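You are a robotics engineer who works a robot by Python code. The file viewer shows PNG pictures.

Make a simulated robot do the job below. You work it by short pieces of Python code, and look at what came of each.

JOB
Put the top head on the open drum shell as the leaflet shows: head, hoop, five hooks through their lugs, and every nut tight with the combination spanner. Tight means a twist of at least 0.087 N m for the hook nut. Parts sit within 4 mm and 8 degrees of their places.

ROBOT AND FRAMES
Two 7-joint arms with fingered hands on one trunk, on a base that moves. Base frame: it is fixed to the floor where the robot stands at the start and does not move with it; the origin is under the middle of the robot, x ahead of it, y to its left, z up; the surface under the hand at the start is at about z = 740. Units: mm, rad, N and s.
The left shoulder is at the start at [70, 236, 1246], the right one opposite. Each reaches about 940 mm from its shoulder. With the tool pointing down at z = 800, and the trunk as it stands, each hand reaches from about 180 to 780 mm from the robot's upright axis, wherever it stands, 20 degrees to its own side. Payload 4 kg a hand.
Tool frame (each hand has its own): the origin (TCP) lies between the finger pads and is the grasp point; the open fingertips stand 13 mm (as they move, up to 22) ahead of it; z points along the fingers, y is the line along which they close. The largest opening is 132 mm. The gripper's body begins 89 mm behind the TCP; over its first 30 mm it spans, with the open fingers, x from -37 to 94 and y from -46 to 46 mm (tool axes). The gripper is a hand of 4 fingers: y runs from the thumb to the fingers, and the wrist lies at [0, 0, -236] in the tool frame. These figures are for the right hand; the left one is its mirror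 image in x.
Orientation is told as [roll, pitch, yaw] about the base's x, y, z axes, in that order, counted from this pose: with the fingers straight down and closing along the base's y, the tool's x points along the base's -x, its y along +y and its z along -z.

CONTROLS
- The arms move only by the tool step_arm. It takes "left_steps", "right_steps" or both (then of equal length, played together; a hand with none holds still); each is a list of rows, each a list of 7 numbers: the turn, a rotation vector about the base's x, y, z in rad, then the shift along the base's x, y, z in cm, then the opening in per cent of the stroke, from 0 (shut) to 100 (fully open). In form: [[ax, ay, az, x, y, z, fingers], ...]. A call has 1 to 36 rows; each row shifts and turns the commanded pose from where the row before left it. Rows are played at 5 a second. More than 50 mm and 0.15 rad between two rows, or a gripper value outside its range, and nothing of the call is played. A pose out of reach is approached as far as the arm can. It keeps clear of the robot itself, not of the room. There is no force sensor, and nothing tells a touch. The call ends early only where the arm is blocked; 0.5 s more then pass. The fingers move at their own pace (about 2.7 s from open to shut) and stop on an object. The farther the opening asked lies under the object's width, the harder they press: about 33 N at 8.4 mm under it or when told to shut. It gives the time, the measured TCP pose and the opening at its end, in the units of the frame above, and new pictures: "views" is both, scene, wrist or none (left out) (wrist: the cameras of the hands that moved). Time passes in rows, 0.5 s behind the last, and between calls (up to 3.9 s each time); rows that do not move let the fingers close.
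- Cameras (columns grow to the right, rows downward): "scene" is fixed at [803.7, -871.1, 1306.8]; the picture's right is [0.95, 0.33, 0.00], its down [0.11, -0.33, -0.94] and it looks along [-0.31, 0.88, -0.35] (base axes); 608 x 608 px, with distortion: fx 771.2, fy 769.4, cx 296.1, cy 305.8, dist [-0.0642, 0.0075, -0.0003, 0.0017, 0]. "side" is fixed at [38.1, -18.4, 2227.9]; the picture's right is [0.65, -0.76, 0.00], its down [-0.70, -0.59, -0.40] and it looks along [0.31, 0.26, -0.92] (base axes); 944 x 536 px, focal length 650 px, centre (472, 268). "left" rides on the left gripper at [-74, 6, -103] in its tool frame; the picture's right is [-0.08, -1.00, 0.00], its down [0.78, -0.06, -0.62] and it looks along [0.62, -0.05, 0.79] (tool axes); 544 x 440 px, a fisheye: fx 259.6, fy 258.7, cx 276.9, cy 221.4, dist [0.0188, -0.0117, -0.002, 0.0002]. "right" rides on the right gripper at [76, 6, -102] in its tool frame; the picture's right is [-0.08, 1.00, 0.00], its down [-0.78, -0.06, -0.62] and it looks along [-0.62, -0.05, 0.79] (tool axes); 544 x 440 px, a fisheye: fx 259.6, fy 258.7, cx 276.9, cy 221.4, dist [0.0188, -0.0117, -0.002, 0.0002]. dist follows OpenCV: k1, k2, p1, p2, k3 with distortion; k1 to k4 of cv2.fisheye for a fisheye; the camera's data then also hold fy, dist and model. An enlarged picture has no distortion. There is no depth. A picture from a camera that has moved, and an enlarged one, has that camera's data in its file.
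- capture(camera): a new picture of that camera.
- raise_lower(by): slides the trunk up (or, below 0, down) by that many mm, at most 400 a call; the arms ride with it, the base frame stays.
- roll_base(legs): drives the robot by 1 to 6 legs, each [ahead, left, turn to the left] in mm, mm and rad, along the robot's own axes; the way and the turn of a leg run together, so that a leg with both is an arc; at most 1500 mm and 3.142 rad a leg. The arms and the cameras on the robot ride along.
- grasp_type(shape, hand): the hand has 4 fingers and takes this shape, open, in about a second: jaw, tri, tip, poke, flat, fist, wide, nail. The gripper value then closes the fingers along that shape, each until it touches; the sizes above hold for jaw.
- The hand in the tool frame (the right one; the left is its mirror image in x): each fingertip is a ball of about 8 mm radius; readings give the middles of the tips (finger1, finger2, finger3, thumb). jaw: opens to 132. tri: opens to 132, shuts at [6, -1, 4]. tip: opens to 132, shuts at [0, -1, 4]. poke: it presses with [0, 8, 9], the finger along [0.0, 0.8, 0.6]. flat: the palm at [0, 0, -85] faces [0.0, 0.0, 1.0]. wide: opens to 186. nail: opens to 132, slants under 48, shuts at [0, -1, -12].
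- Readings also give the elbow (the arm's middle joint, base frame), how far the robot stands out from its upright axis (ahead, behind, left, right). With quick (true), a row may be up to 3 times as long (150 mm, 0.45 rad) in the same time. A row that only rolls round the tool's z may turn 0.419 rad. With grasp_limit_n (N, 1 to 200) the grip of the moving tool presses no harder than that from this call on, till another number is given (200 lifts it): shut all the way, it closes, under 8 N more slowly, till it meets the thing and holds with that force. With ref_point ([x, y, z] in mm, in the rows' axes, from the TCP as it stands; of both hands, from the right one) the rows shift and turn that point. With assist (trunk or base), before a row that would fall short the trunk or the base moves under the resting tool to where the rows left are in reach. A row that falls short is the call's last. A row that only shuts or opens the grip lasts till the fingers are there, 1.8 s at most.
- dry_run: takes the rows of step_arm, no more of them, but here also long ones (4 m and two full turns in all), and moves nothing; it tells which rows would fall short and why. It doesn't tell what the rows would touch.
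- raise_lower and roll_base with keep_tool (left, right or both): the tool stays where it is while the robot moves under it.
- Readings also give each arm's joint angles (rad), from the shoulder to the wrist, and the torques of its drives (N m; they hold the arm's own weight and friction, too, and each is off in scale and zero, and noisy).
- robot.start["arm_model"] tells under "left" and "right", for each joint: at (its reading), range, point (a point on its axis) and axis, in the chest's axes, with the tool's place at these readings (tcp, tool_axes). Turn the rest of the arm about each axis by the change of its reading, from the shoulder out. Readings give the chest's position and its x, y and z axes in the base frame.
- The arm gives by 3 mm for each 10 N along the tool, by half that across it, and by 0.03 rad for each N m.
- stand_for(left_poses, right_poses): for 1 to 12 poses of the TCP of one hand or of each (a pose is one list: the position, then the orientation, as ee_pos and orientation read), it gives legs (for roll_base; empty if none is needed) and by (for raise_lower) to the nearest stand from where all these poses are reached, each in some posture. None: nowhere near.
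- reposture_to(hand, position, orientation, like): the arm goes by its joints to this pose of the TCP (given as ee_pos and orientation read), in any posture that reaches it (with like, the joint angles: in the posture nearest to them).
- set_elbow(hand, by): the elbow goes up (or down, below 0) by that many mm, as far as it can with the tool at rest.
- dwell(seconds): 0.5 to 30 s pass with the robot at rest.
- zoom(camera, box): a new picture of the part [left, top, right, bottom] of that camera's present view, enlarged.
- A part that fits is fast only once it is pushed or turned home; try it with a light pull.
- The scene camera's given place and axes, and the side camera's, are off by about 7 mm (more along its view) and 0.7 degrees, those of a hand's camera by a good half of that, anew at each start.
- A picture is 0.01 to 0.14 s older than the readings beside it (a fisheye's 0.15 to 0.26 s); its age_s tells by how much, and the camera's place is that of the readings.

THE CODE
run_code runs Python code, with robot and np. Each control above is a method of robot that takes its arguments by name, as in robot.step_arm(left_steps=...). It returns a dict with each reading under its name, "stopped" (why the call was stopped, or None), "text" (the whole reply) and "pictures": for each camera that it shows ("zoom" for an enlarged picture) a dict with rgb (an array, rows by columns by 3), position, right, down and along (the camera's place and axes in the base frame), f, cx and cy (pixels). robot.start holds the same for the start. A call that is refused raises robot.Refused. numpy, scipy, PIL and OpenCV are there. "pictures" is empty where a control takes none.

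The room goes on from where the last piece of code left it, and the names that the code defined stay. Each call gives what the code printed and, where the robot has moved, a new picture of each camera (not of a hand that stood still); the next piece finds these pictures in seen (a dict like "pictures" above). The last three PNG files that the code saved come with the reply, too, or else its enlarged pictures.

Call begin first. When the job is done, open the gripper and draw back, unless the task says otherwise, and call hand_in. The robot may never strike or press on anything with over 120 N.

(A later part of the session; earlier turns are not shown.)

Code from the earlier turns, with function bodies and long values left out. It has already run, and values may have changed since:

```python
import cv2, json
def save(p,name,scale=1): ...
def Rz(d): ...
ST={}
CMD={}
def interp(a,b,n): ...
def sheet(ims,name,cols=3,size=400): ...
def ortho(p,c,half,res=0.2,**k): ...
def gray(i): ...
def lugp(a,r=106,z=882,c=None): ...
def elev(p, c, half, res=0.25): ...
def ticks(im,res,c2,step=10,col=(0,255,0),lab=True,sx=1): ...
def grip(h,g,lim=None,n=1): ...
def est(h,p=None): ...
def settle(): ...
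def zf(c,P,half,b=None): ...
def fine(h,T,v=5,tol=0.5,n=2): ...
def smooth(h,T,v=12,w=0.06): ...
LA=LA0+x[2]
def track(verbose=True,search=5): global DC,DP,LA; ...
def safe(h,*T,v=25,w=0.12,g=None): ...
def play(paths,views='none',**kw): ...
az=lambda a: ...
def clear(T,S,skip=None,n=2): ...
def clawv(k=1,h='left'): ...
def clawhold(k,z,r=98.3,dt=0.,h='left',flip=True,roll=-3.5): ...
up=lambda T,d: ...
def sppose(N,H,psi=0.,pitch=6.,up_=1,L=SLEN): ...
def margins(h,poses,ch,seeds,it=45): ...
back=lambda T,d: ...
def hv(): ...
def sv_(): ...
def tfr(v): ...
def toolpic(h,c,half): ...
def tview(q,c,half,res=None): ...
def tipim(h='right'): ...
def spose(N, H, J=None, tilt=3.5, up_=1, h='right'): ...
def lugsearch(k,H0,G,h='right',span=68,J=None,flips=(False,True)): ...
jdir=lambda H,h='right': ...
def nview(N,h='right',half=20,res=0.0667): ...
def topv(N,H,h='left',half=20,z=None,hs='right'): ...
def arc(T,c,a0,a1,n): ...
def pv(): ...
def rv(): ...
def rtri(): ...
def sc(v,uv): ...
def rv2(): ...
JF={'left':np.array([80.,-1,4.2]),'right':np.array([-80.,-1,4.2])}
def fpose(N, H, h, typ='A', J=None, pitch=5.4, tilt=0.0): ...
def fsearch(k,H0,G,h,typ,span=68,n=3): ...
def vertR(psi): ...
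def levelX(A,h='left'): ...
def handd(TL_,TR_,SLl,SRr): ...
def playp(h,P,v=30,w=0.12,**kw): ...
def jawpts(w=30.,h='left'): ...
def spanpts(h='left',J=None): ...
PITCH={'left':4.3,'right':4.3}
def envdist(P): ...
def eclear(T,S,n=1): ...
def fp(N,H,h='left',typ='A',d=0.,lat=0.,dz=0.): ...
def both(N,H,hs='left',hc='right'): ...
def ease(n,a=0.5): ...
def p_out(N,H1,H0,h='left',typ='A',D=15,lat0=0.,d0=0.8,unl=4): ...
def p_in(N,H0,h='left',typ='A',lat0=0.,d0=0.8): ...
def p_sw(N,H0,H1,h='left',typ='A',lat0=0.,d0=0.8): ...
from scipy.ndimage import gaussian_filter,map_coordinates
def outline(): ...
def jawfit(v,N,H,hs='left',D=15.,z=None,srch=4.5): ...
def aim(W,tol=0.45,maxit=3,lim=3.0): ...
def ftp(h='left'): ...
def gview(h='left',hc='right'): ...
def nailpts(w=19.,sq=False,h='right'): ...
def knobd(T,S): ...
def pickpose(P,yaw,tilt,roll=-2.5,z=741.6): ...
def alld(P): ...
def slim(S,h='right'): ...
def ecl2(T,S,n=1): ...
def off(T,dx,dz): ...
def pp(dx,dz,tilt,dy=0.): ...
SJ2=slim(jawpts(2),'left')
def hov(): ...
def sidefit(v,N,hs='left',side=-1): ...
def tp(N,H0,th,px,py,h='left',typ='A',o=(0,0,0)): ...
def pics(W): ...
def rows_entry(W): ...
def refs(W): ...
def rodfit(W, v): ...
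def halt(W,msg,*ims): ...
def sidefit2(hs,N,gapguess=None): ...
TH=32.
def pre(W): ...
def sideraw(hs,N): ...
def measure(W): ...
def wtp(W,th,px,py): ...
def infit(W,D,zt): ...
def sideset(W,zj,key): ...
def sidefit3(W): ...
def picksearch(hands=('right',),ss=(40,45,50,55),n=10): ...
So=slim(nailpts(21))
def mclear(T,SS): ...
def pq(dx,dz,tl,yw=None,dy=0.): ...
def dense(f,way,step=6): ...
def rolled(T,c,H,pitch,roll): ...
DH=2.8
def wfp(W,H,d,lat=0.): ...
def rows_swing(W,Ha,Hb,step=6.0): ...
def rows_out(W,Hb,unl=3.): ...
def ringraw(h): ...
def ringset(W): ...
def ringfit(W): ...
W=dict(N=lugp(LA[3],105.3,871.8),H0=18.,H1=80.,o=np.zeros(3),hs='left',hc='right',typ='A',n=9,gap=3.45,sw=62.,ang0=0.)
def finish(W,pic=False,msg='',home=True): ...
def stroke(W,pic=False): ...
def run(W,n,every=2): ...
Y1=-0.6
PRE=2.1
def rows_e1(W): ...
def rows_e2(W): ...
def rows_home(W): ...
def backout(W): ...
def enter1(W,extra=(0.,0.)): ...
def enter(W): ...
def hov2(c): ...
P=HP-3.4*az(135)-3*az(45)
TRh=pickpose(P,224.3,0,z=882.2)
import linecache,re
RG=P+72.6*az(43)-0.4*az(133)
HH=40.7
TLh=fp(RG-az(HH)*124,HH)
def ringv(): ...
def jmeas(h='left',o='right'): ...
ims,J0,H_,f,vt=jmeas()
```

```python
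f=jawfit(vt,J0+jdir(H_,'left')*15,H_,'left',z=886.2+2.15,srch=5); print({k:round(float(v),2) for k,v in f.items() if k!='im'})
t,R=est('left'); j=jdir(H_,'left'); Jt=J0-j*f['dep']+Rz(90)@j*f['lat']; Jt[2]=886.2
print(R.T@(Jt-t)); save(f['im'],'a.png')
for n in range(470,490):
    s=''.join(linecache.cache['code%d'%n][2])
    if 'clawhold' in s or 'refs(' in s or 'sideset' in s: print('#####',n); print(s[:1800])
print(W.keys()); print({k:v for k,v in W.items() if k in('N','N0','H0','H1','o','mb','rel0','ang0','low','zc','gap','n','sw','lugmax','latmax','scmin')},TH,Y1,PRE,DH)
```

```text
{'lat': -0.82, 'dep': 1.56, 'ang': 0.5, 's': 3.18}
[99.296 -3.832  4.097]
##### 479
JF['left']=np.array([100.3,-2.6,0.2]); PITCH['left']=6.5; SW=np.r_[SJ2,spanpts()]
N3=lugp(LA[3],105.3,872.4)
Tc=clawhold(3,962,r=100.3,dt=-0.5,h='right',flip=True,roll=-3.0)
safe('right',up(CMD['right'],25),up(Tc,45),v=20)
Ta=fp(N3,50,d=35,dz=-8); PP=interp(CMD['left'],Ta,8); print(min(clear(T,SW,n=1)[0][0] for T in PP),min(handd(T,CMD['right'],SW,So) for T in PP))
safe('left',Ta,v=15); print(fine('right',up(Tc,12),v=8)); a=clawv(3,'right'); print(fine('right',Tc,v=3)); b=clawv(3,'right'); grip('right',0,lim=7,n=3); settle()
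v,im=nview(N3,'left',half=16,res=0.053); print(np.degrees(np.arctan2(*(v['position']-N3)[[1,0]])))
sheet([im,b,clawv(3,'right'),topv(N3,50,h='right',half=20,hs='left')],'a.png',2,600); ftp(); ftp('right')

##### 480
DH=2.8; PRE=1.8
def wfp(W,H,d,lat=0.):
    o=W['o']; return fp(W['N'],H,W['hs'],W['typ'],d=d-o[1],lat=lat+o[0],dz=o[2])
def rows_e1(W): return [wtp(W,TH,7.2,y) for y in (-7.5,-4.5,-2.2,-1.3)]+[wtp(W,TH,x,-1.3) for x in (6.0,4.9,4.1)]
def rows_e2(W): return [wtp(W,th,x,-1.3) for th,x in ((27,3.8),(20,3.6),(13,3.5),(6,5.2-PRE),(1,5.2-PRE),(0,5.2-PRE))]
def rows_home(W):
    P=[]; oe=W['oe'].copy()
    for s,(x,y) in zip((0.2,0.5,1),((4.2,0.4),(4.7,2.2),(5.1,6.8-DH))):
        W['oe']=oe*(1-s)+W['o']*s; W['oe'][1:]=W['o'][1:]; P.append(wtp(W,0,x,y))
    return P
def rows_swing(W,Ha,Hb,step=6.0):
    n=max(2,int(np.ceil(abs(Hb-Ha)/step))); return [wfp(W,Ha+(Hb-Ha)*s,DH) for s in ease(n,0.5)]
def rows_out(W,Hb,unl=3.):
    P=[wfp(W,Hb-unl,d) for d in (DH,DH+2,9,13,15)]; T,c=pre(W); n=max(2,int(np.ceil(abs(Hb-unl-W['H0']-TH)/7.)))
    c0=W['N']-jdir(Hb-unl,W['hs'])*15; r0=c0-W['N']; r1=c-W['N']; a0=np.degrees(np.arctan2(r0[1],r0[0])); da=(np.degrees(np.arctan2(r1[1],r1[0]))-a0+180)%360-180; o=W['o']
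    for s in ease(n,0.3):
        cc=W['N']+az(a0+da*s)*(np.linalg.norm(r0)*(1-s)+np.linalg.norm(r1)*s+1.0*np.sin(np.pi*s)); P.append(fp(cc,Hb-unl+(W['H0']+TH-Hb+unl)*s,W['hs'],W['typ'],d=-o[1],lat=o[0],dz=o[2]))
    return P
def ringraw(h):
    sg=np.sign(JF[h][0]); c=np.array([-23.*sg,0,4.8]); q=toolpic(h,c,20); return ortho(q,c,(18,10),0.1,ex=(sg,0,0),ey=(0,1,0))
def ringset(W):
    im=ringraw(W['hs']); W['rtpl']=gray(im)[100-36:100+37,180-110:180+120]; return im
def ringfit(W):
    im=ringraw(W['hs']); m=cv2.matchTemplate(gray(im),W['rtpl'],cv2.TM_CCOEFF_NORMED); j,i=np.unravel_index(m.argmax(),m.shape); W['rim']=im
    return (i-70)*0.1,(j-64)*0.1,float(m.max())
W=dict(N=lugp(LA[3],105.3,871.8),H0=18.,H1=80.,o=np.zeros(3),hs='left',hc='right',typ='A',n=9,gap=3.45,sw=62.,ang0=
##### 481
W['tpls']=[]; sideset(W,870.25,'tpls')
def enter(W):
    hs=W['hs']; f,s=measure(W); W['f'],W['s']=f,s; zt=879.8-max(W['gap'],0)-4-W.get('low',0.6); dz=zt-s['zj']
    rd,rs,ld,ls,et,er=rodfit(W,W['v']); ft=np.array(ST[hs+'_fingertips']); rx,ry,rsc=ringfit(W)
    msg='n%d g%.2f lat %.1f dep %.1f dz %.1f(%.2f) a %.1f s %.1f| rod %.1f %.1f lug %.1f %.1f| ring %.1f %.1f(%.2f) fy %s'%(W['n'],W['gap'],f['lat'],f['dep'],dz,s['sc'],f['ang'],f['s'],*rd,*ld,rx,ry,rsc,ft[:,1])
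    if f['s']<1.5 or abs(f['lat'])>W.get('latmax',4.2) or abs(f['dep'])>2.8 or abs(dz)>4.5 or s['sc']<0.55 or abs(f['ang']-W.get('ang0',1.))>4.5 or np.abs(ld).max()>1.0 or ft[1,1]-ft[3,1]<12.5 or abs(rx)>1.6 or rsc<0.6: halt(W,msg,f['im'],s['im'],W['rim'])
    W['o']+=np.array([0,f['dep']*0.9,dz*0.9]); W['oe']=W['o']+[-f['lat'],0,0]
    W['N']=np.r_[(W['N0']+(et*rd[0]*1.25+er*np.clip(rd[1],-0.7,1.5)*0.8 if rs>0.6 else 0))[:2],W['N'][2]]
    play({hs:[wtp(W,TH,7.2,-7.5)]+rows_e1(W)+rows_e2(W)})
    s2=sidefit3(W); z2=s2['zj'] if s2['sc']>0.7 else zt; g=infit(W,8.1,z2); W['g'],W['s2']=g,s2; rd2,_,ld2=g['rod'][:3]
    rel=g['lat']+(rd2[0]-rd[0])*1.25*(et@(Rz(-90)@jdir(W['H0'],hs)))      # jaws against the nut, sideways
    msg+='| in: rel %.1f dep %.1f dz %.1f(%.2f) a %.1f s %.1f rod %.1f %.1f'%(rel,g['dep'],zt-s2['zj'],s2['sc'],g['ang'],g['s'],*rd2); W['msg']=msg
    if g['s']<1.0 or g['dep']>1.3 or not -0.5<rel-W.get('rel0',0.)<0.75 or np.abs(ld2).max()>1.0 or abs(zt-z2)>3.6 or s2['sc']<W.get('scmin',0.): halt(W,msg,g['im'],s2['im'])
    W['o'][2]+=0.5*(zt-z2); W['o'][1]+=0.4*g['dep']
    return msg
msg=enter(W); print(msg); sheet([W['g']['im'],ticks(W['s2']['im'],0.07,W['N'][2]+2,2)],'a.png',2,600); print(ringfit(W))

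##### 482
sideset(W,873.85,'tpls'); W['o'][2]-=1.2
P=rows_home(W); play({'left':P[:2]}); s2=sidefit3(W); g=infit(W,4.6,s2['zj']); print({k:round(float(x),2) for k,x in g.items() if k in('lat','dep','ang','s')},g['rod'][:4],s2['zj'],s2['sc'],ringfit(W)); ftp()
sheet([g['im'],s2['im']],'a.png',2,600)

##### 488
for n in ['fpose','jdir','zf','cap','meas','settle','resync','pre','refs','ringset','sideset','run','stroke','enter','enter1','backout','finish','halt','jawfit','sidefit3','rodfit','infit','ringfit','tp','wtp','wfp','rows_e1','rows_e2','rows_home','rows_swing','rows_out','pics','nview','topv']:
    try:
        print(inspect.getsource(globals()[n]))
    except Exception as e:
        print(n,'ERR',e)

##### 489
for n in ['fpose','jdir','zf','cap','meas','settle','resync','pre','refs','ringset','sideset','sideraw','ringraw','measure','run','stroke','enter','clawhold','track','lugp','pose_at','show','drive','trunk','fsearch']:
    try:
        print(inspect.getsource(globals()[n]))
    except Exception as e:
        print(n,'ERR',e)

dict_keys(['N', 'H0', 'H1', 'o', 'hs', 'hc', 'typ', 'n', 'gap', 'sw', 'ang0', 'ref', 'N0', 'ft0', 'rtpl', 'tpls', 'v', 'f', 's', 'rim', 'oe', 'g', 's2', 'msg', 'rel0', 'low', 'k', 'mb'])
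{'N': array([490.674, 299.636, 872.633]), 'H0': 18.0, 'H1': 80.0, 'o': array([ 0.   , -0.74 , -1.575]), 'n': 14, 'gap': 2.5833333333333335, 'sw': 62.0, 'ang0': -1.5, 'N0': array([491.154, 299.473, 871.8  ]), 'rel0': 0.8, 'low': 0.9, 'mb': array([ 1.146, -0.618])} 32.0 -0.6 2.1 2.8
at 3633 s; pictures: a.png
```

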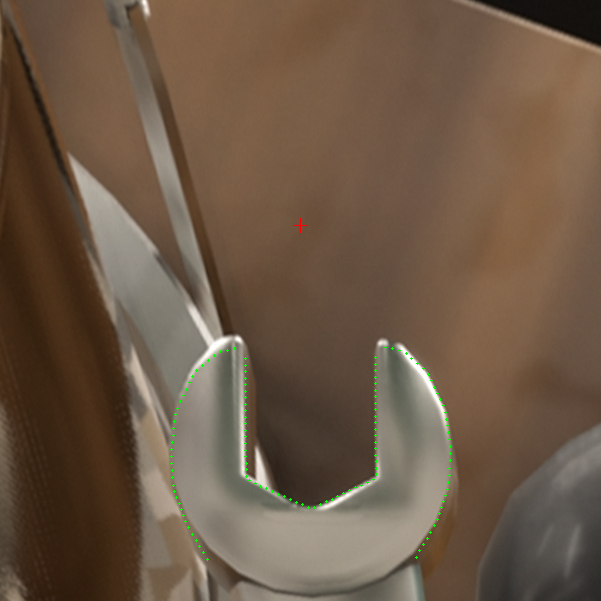

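```python
JF['left']=np.array([100.3,-3.8,4.2]); PITCH['left']=6.8; SW=np.r_[SJ2,spanpts()]
N3=lugp(LA[3],105.3,872.6)
Tc=clawhold(3,962,r=100.3,dt=-0.5,h='right',flip=True,roll=-3.0)
safe('right',up(CMD['right'],70),up(Tc,45),v=20)
track()
Ta=fp(N3,60,d=30,dz=-8); PP=interp(CMD['left'],Ta,8); print(min(clear(T,SW,n=1)[0][0] for T in PP),min(handd(T,CMD['right'],SW,So) for T in PP))
safe('left',Ta,v=15); print(fine('right',up(Tc,12),v=8)); a=clawv(3,'right'); print(fine('right',Tc,v=3)); b=clawv(3,'right'); grip('right',0,lim=7,n=3); settle()
v,im=nview(N3,'left',half=16,res=0.053); print(np.degrees(np.arctan2(*(v['position']-N3)[[1,0]])))
sheet([im,b,clawv(3,'right'),topv(N3,60,h='right',half=20,hs='left')],'a.png',2,600); ftp(); ftp('right')
```

```text
drum [413.648 227.547   1.125] change [-0.446 -0.164  0.113] res 0.07 [0.79, 0.86, 0.94]
12.0 126.04085255580164
[ 0.417 -1.031 -0.333]
[ 0.253 -0.823 -0.06 ]
84.51363523284233
left w 1.9 fy [  8.8   7.4   7.3 -10. ] fz [4.3 4.9 4.8 2.7] fx [-22.5   0.1  22.8  -0.4]
right w 1.3 fy [ 82.4   7.6  80.1 -12.9] fz [  0.6  -9.8   3.5 -11.6] fx [ 23.   -0.4 -23.1  -0.1]
at 3648 s; pictures: scene, right, left, side, a.png
```

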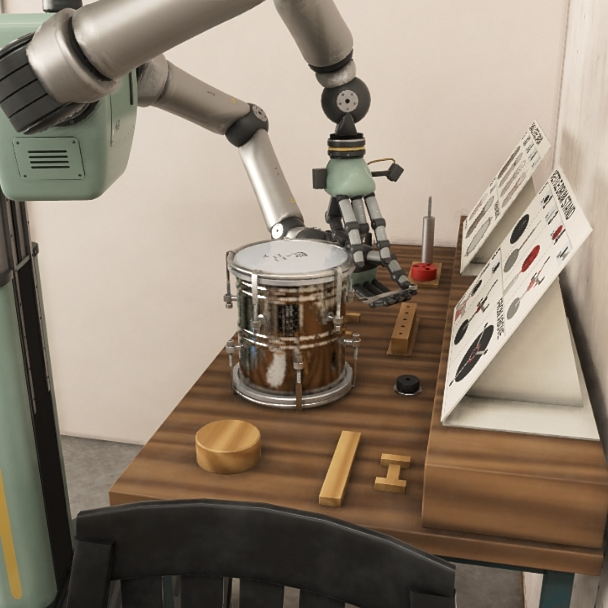

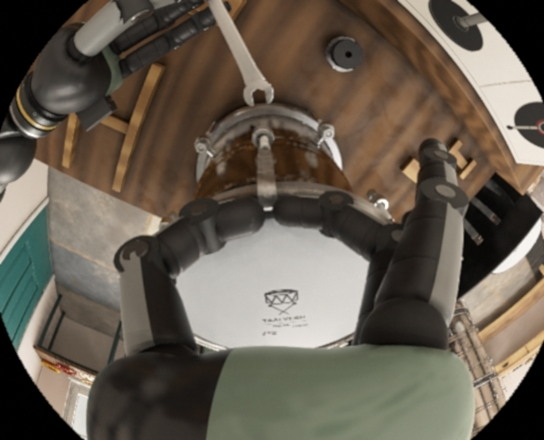

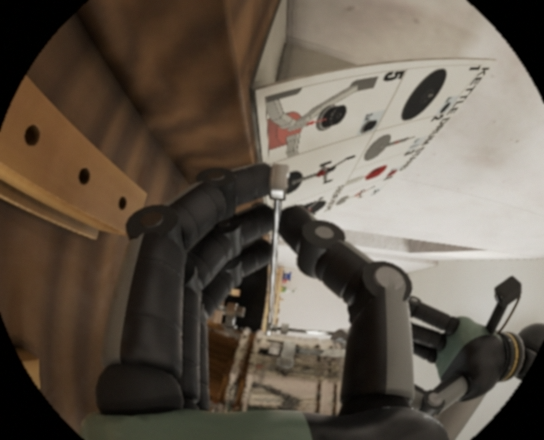

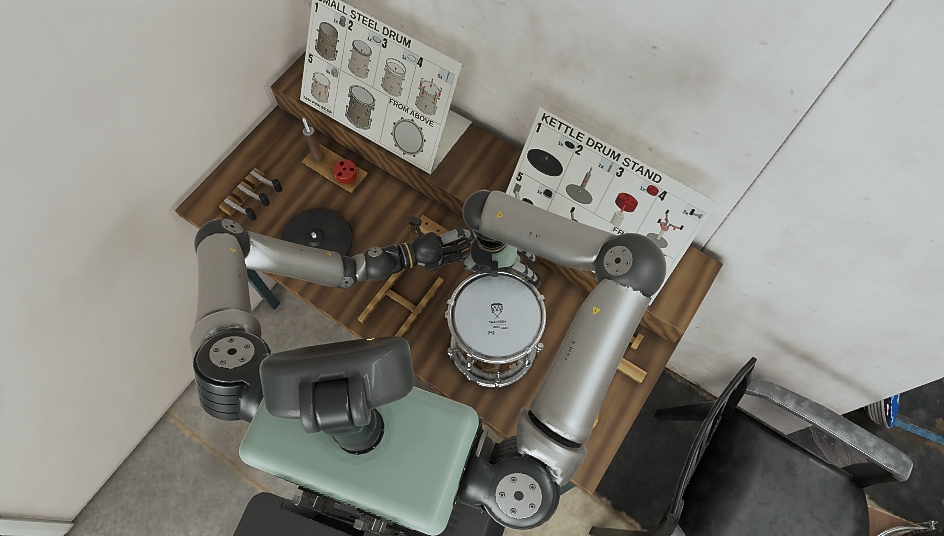

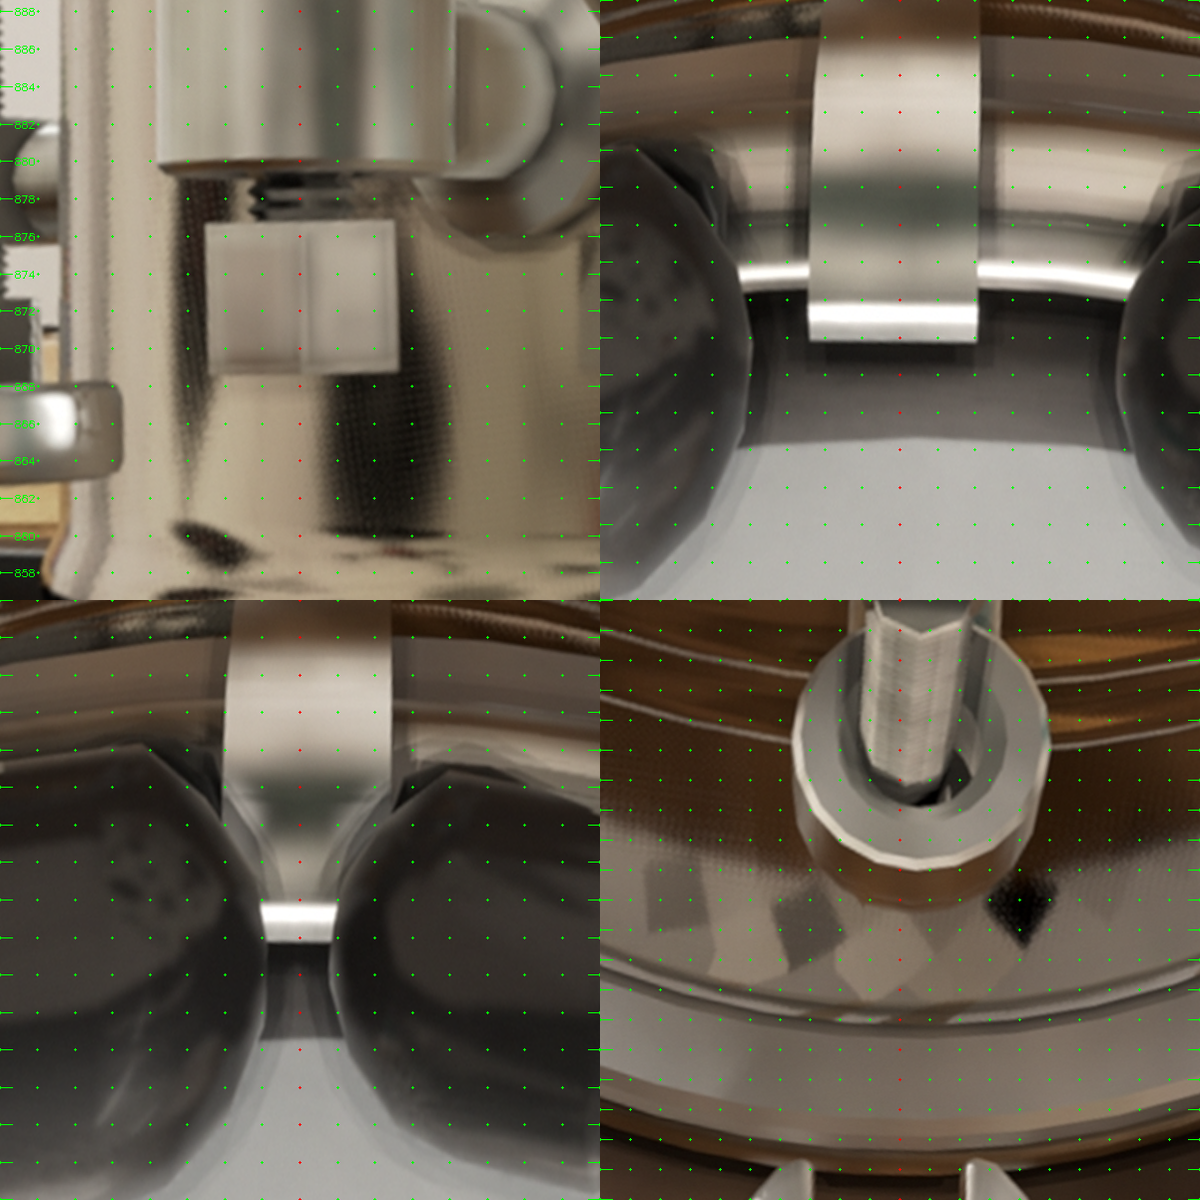

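```python
def nutfit(v,N,zb,ph0=None,dph=30,xr=3.,res=0.05):
    # hexagon seen from the side: sideways place x0 and azimuth of a corner; zb: bands of height to use
    cam=v['position']; d=np.array(N,float)-cam; d[2]=0; L=np.linalg.norm(d); d/=L; ex=np.array([d[1],-d[0],0]); ca=np.degrees(np.arctan2(-d[1],-d[0]))
    im=ortho(v,N,(14,12),res,ex=ex,ey=(0,0,-1)); I=im.astype(float); h,w=I.shape[:2]; X=(np.arange(w)-(w-1)/2)*res; Z=N[2]-(np.arange(h)-(h-1)/2)*res
    m=np.zeros(h,bool)
    for a,b in zb: m|=(Z>a)&(Z<b)
    pr=I[m].mean(0); g=np.linalg.norm(gaussian_filter(pr,(2.5,0),order=(1,0)),axis=1)/(pr.mean(1)+40)*100; G_=np.sqrt(g); out=[]
    phs=np.arange(-30,30,1.) if ph0 is None else ((ph0-ca+30)%60-30)+np.arange(-dph,dph+.1,1.)
    x0=np.arange(-xr,xr+.01,0.05)
    for ph in phs:
        a=np.radians((ph+30)%60-30+np.array([-120,-60,0,60,120])); xs=5.77*np.sin(a)*L/(L-5.77*np.cos(a)); i0,i1=xs.argmin(),xs.argmax(); xs=xs[i0:i1+1]
        wd=np.diff(xs); wt=np.ones(len(xs)); wt[1:-1]=np.clip(np.minimum(wd[1:],wd[:-1])/1.0,0,1)*1.3
        xi=np.arange(xs[0]+0.4,xs[-1]-0.4,0.1); xi=xi[np.abs(xi[:,None]-xs[None]).min(1)>0.4]
        B=np.interp(x0[:,None]+xi[None],X,G_); E=np.interp(x0[:,None]+xs[None],X,G_); b=B.mean(1)
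        s=((E-b[:,None])*wt).sum(1)-1.0*B.max(1); i=s.argmax(); out.append((s[i],ph,x0[i],xs))
    s,ph,x,xs=max(out,key=lambda o:o[0]); im=im.copy()
    for e in xs:
        c=int(round((w-1)/2+(x+e)/res))
        for a,b in zb: r=int((h-1)/2-(a-N[2])/res); cv2.line(im,(c,r),(c,r+14),(255,0,0),1)
    return dict(s=s,x=x,caz=(ca+ph)%60,ca=ca,ex=ex,im=im)
n_=nutfit(v,N3,[(869.5,876)]); print({k:np.round(x,2) for k,x in n_.items() if k!='im'})
TH=33.; Y1=0.; PRE=2.4
W=dict(N=lugp(LA[3],105.3,872.6),H0=40.,H1=80.,o=np.zeros(3),hs='left',hc='right',typ='A',n=14,gap=2.6,sw=62.,ang0=0.,k=3,low=0.9,rel0=0.8)
T,c=pre(W); safe('left',fp(W['N'],79,d=20,dz=-2),v=8); smooth('left',T,v=5); settle()
refs(W); a=ringset(W); s=sideraw('left',W['N']); print(s['zl'])
v=zf('left',W['N'],20); n2=nutfit(v,W['N'],[(869.5,876)]); print({k:np.round(x,2) for k,x in n2.items() if k!='im'})
sheet([n_['im'],n2['im'],ticks(s['im'],0.07,W['N'][2]+2,2),topv(W['N'],W['H0'],h='right',hs='left')],'a.png',2,640)
```

```text
{'s': np.float64(7.67), 'x': np.float64(-0.0), 'caz': np.float64(28.51), 'ca': np.float64(84.51), 'ex': array([-1. ,  0.1,  0. ])}
879.0
{'s': np.float64(3.37), 'x': np.float64(-0.15), 'caz': np.float64(19.89), 'ca': np.float64(98.89), 'ex': array([-0.99, -0.15,  0.  ])}
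at 3652 s; pictures: scene, left, side, a.png
```

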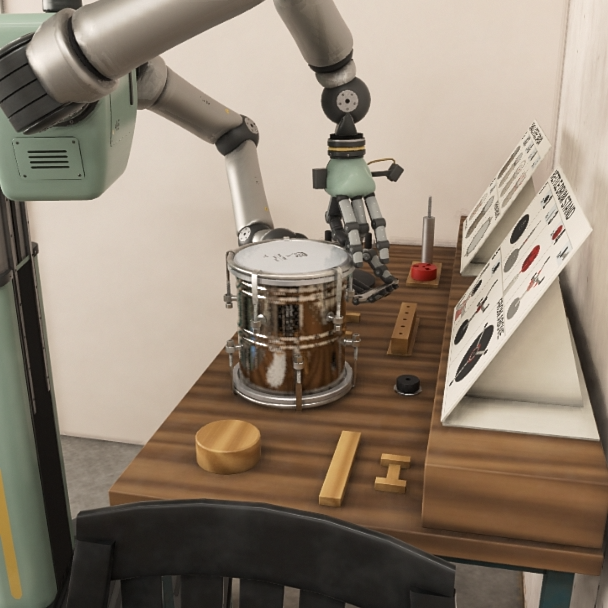

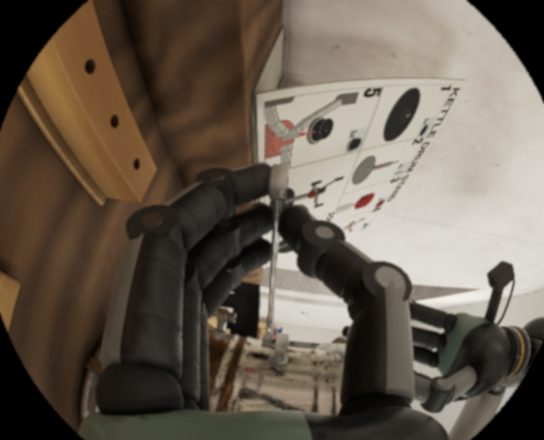

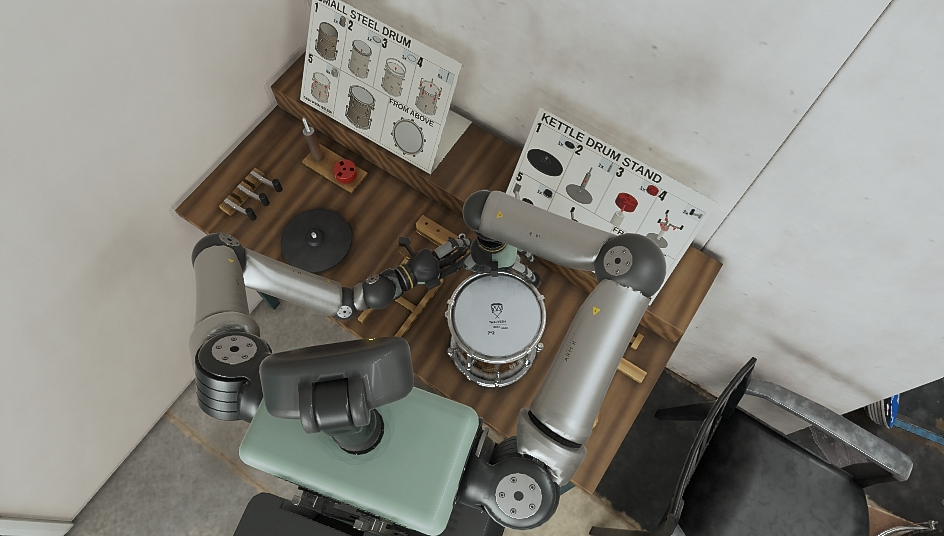

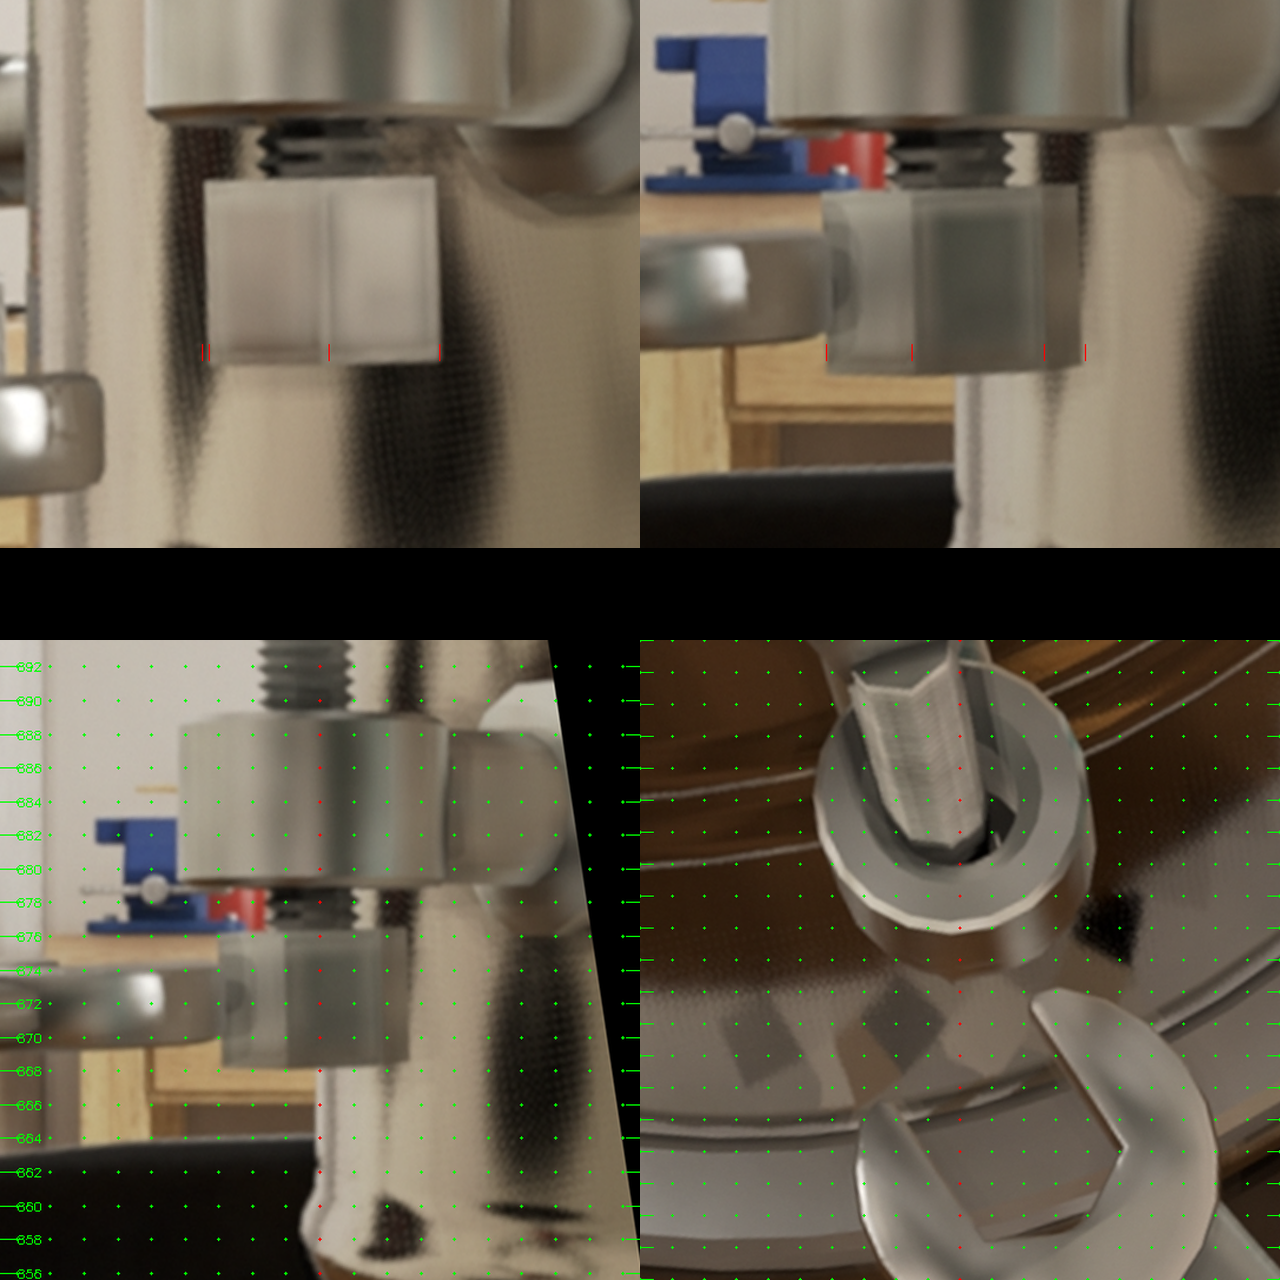

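```python
W['tpls']=[]; sideset(W,871.85,'tpls'); W['H0']=36.
smooth('left',pre(W)[0],v=3); settle()
f,s=measure(W); zt=879.8-W['gap']-4-W['low']; dz=zt-s['zj']; rd,rs,ld,ls,et,er=rodfit(W,W['v'])
print({k:round(float(x),2) for k,x in f.items() if k!='im'},dz,s['sc'],rd,ld)
v=zf('left',W['N'],20); n1=nutfit(v,W['N'],[(869.,876)]); print({k:np.round(x,2) for k,x in n1.items() if k!='im'})
W['o'][2]+=dz; W['oe']=W['o']+[-f['lat']*0.7,f['dep']*0.7,0]
play({'left':[wtp(W,TH,7.8,y) for y in (-7.5,-4.5,-1.8,Y1,Y1)]})
v=zf('left',W['N'],20); n2=nutfit(v,W['N'],[(868.6,869.3),(874.6,876)]); print({k:np.round(x,2) for k,x in n2.items() if k!='im'})
s2=sidefit3(W); H=W['H0']+TH; c=tp(W['N'],W['H0'],TH,7.8,Y1)[1]; vt=zf('right',W['N']-jdir(H,'left')*6,32); f2=jawfit(vt,c+jdir(H,'left')*15,H,'left',z=s2['zj']+2.15,srch=4)
print({k:round(float(x),2) for k,x in f2.items() if k!='im'},s2['zj'],s2['sc'],rodfit(W,vt)[:4])
sheet([f['im'],ticks(n2['im'],0.05,W['N'][2],2),f2['im'],s2['im2']],'a.png',2,640)
```

```text
{'lat': 1.96, 'dep': -0.84, 'ang': -0.0, 's': 2.86} -2.3663212122821733 0.9382638931274414 [-0.027 -0.001] [-0.001 -0.036]
{'s': np.float64(4.5), 'x': np.float64(-0.05), 'caz': np.float64(21.93), 'ca': np.float64(94.93), 'ex': array([-1.  , -0.09,  0.  ])}
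{'s': np.float64(4.65), 'x': np.float64(-0.15), 'caz': np.float64(22.03), 'ca': np.float64(97.03), 'ex': array([-0.99, -0.12,  0.  ])}
{'lat': 0.58, 'dep': -0.4, 'ang': -0.0, 's': 2.35} 871.3699647167632 0.9340956807136536 (array([0.035, 0.069]), 0.9707934856414795, array([0.023, 0.017]), 0.8824425935745239)
at 3656 s; pictures: scene, left, side, a.png
```

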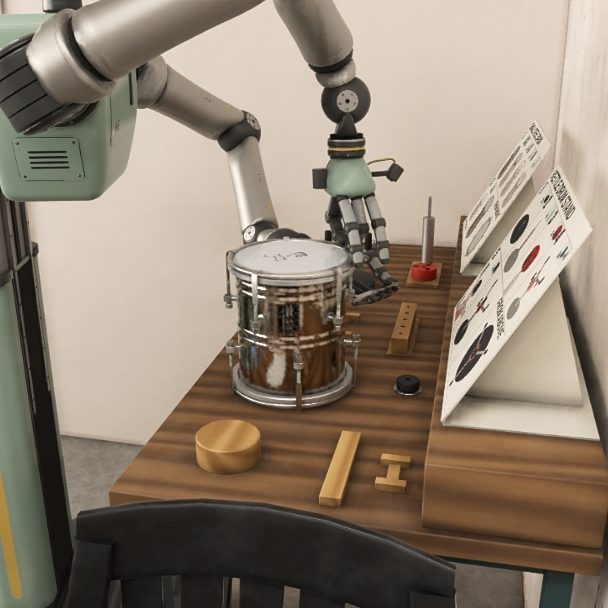

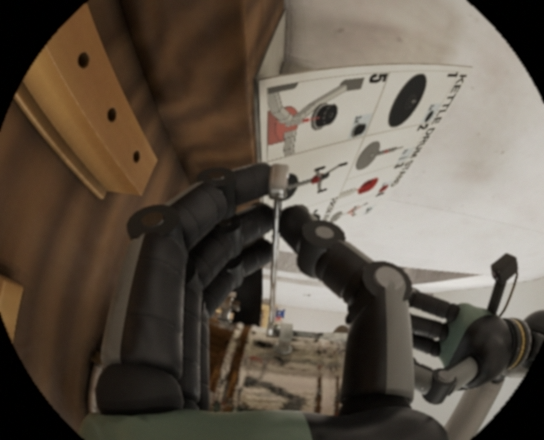

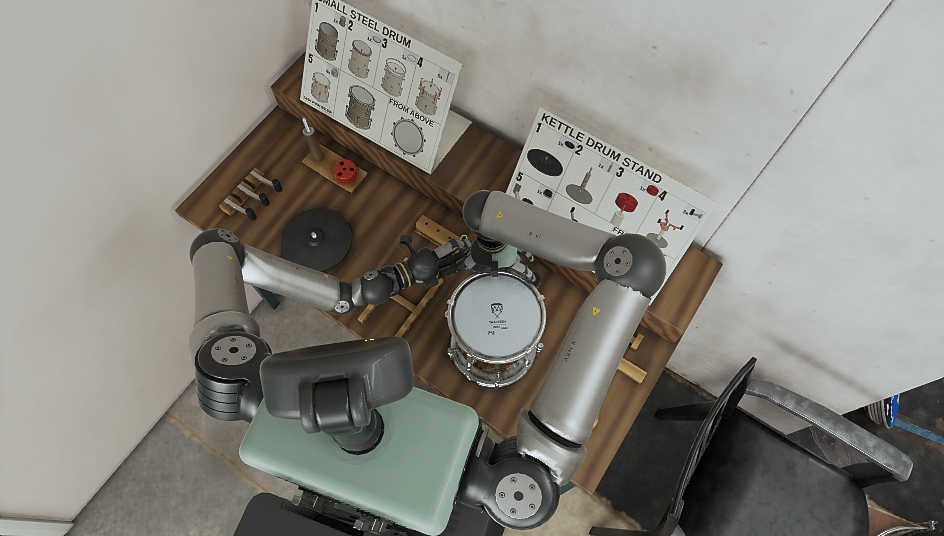

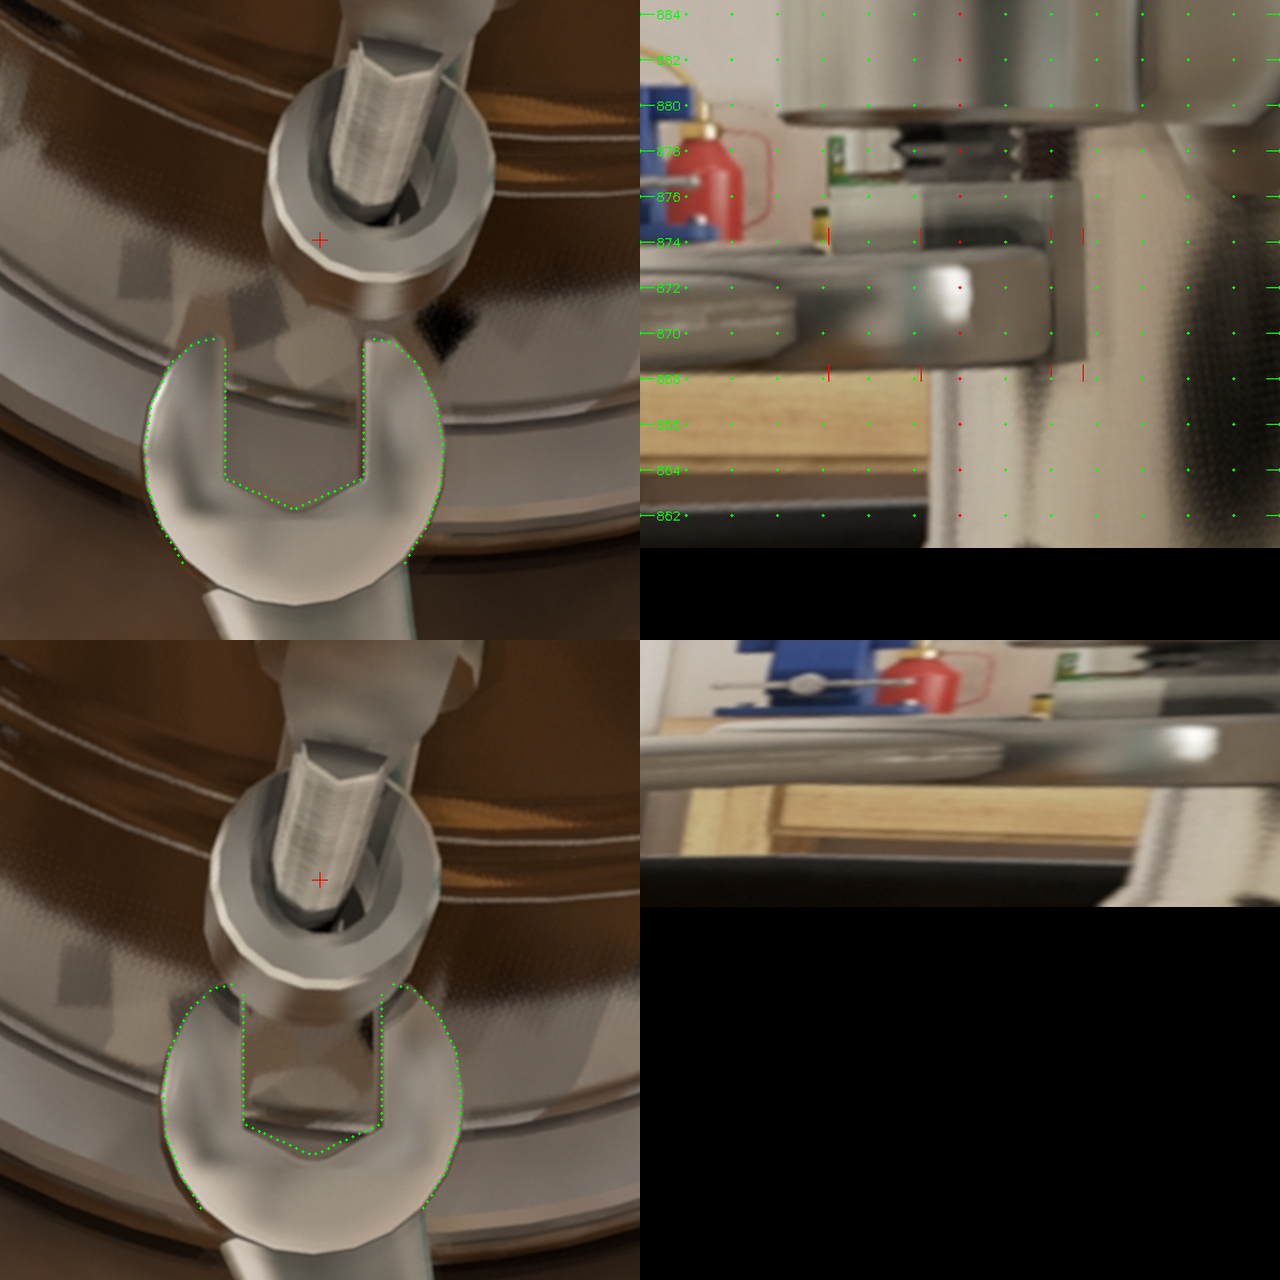

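```python
Y1=-0.3
play({'left':[wtp(W,TH,x,Y1) for x in (6.2,4.9,4.0)]+rows_e2(W)+[wtp(W,0,3.2,0.7)]*2})
def sidefit4(W):
    s=sideraw(W['hs'],W['N']); G_=gray(s['im2']); ms=[cv2.matchTemplate(G_,t,cv2.TM_CCOEFF_NORMED) for t in W['tpls']]; m=max(ms,key=lambda x:x.max()); j,i=np.unravel_index(m.argmax(),m.shape)
    d=(j+22-100)*0.1; zj=(s['J0']+s['R'][:,1]*d)[2]
    return dict(zl=s['zl'],zj=zj-s['zl']+879.8,zr=zj,d=d,sc=float(m.max()),im=s['im'],im2=s['im2'],v=s['v'])
def sideraw(hs,N):
    t,R=est(hs); J=JF[hs]; sg=np.sign(J[0]); J0=t+R@J; v=zf(hs,J0-R[:,0]*sg*3,32)
    res=0.07; c=N+[0,0,2.]; im=elev(v,c,19,res); I=im.astype(float); n=I.shape[0]; c0=(n-1)/2
    gy=np.sqrt(np.linalg.norm(np.stack([gaussian_filter(I[...,k],(1.5,4),order=(1,0)) for k in range(3)],-1),axis=-1))
    X=(np.arange(n)-c0)*res; Z=c[2]-(np.arange(n)-c0)*res; at=lambda p,z: np.interp(-z,-Z,p)
    zs=np.arange(-2.5,2.5,0.05); p=gy[:,np.abs(X)<6.5].mean(1); zl=879.8+zs[(at(p,879.7+zs)+at(p,890.2+zs)).argmax()]
    im2=ortho(v,J0-R[:,0]*sg*4,(24,10),0.1,ex=R[:,0]*sg,ey=R[:,1])
    return dict(zl=zl,im=im,im2=im2,J0=J0,R=R,c=c,res=res,v=v)
def bands(W,s,cover=True):
    top=s['zl']-max(W['gap'],0); b=[(top-7.5,top-0.5)]
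    if cover:
        b=[(lo,hi) for lo,hi in ((top-7.7,s['zr']-2.7),(s['zr']+2.7,top-0.3)) if hi-lo>0.3] or [(top-0.8,top-0.2)]
    return b
s2=sidefit4(W); n2=nutfit(s2['v'],W['N'],bands(W,s2)); g=infit(W,6.1,s2['zj'])
print({k:round(float(x),2) for k,x in g.items() if k in('lat','dep','ang','s')},g['rod'][:4],s2['zj'],s2['sc'],ringfit(W),{k:np.round(x,2) for k,x in n2.items() if k!='im'}); ftp()
sheet([g['im'],ticks(n2['im'],0.05,W['N'][2],2)],'a.png',2,640)
```

```text
{'lat': 0.36, 'dep': 2.18, 'ang': 0.5, 's': 1.82} (array([ 0.648, -0.387]), 0.9264242649078369, array([ 0.008, -0.029]), 0.8409307599067688) 869.5715475094205 0.5834345817565918 (np.float64(-7.0), np.float64(1.7000000000000002), 0.5794097185134888) {'s': np.float64(5.67), 'x': np.float64(1.5), 'caz': np.float64(52.72), 'ca': np.float64(63.72), 'ex': array([-0.9 ,  0.44,  0.  ])}
left w 1.4 fy [  9.3   6.6   6.8 -10. ] fz [4.6 5.6 5.2 2.7] fx [-22.6   0.7  23.3  -0.4]
at 3659 s; pictures: scene, left, side, a.png
```

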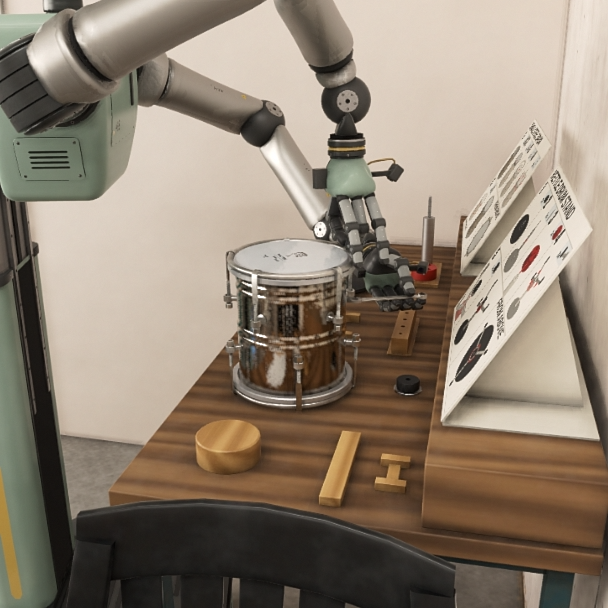

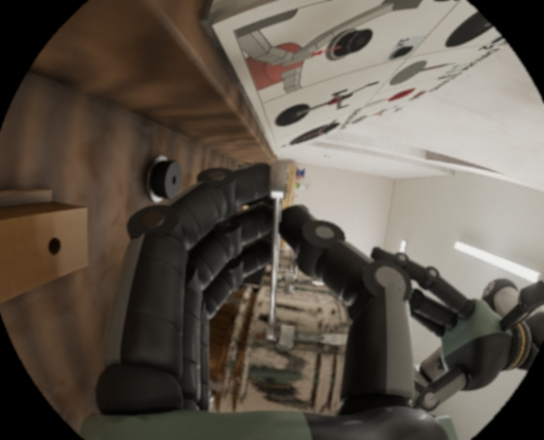

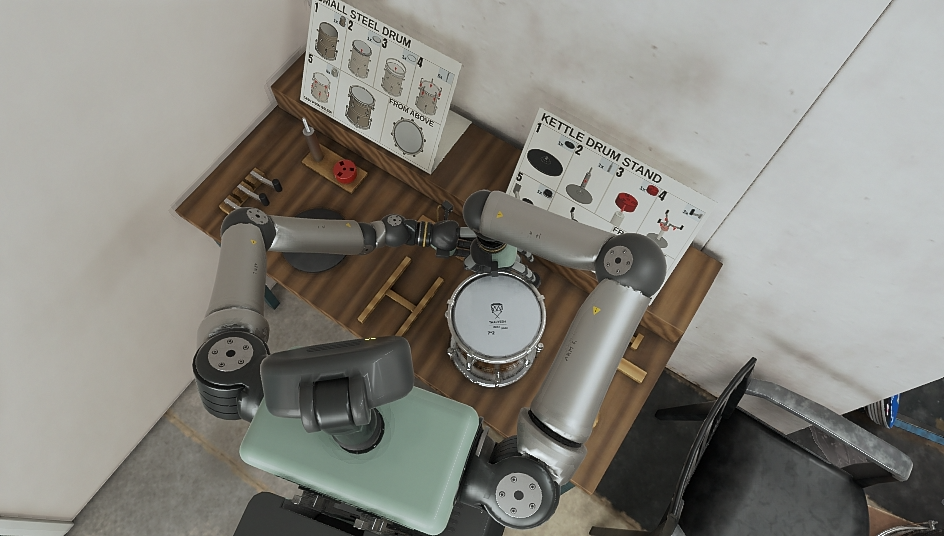

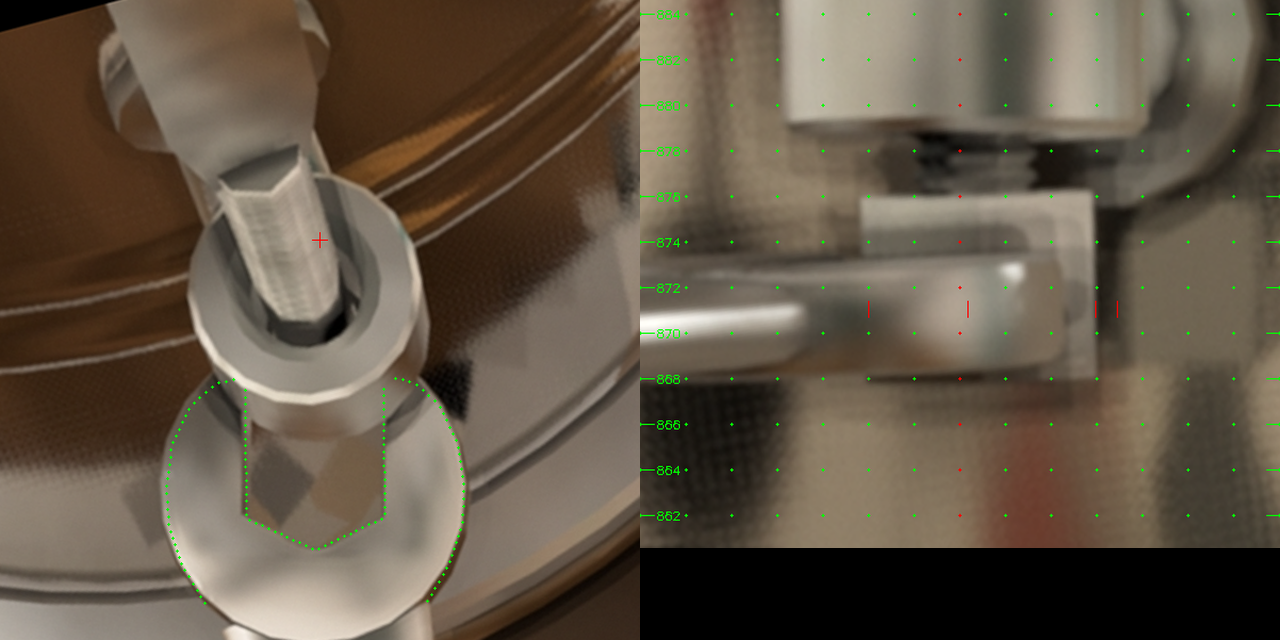

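```python
a=W['rim'].copy(); b=clawv(3,'right')
play({'left':[wtp(W,0,x,y) for x,y in ((4.0,-1.5),(4.8,-4),(5.2,-7),(5.2,-9),(5.2,-9))]})
s=sidefit4(W); n3=nutfit(s['v'],W['N'],[(869,875.5)]); print({k:np.round(x,2) for k,x in n3.items() if k!='im'},s['zj'],s['sc'],ringfit(W)); ftp()
sheet([a,W['rim'],b,clawv(3,'right'),n3['im'],s['im2']],'a.png',3,500)
```

```text
{'s': np.float64(4.37), 'x': np.float64(0.95), 'caz': np.float64(46.65), 'ca': np.float64(62.65), 'ex': array([-0.89,  0.46,  0.  ])} 869.2768062355747 0.5684892535209656 (np.float64(-7.0), np.float64(2.8000000000000003), 0.6303018927574158)
left w 1.4 fy [  9.3   6.6   6.8 -10. ] fz [4.6 5.6 5.2 2.7] fx [-22.6   0.7  23.3  -0.4]
at 3660 s; pictures: scene, left, side, a.png
```

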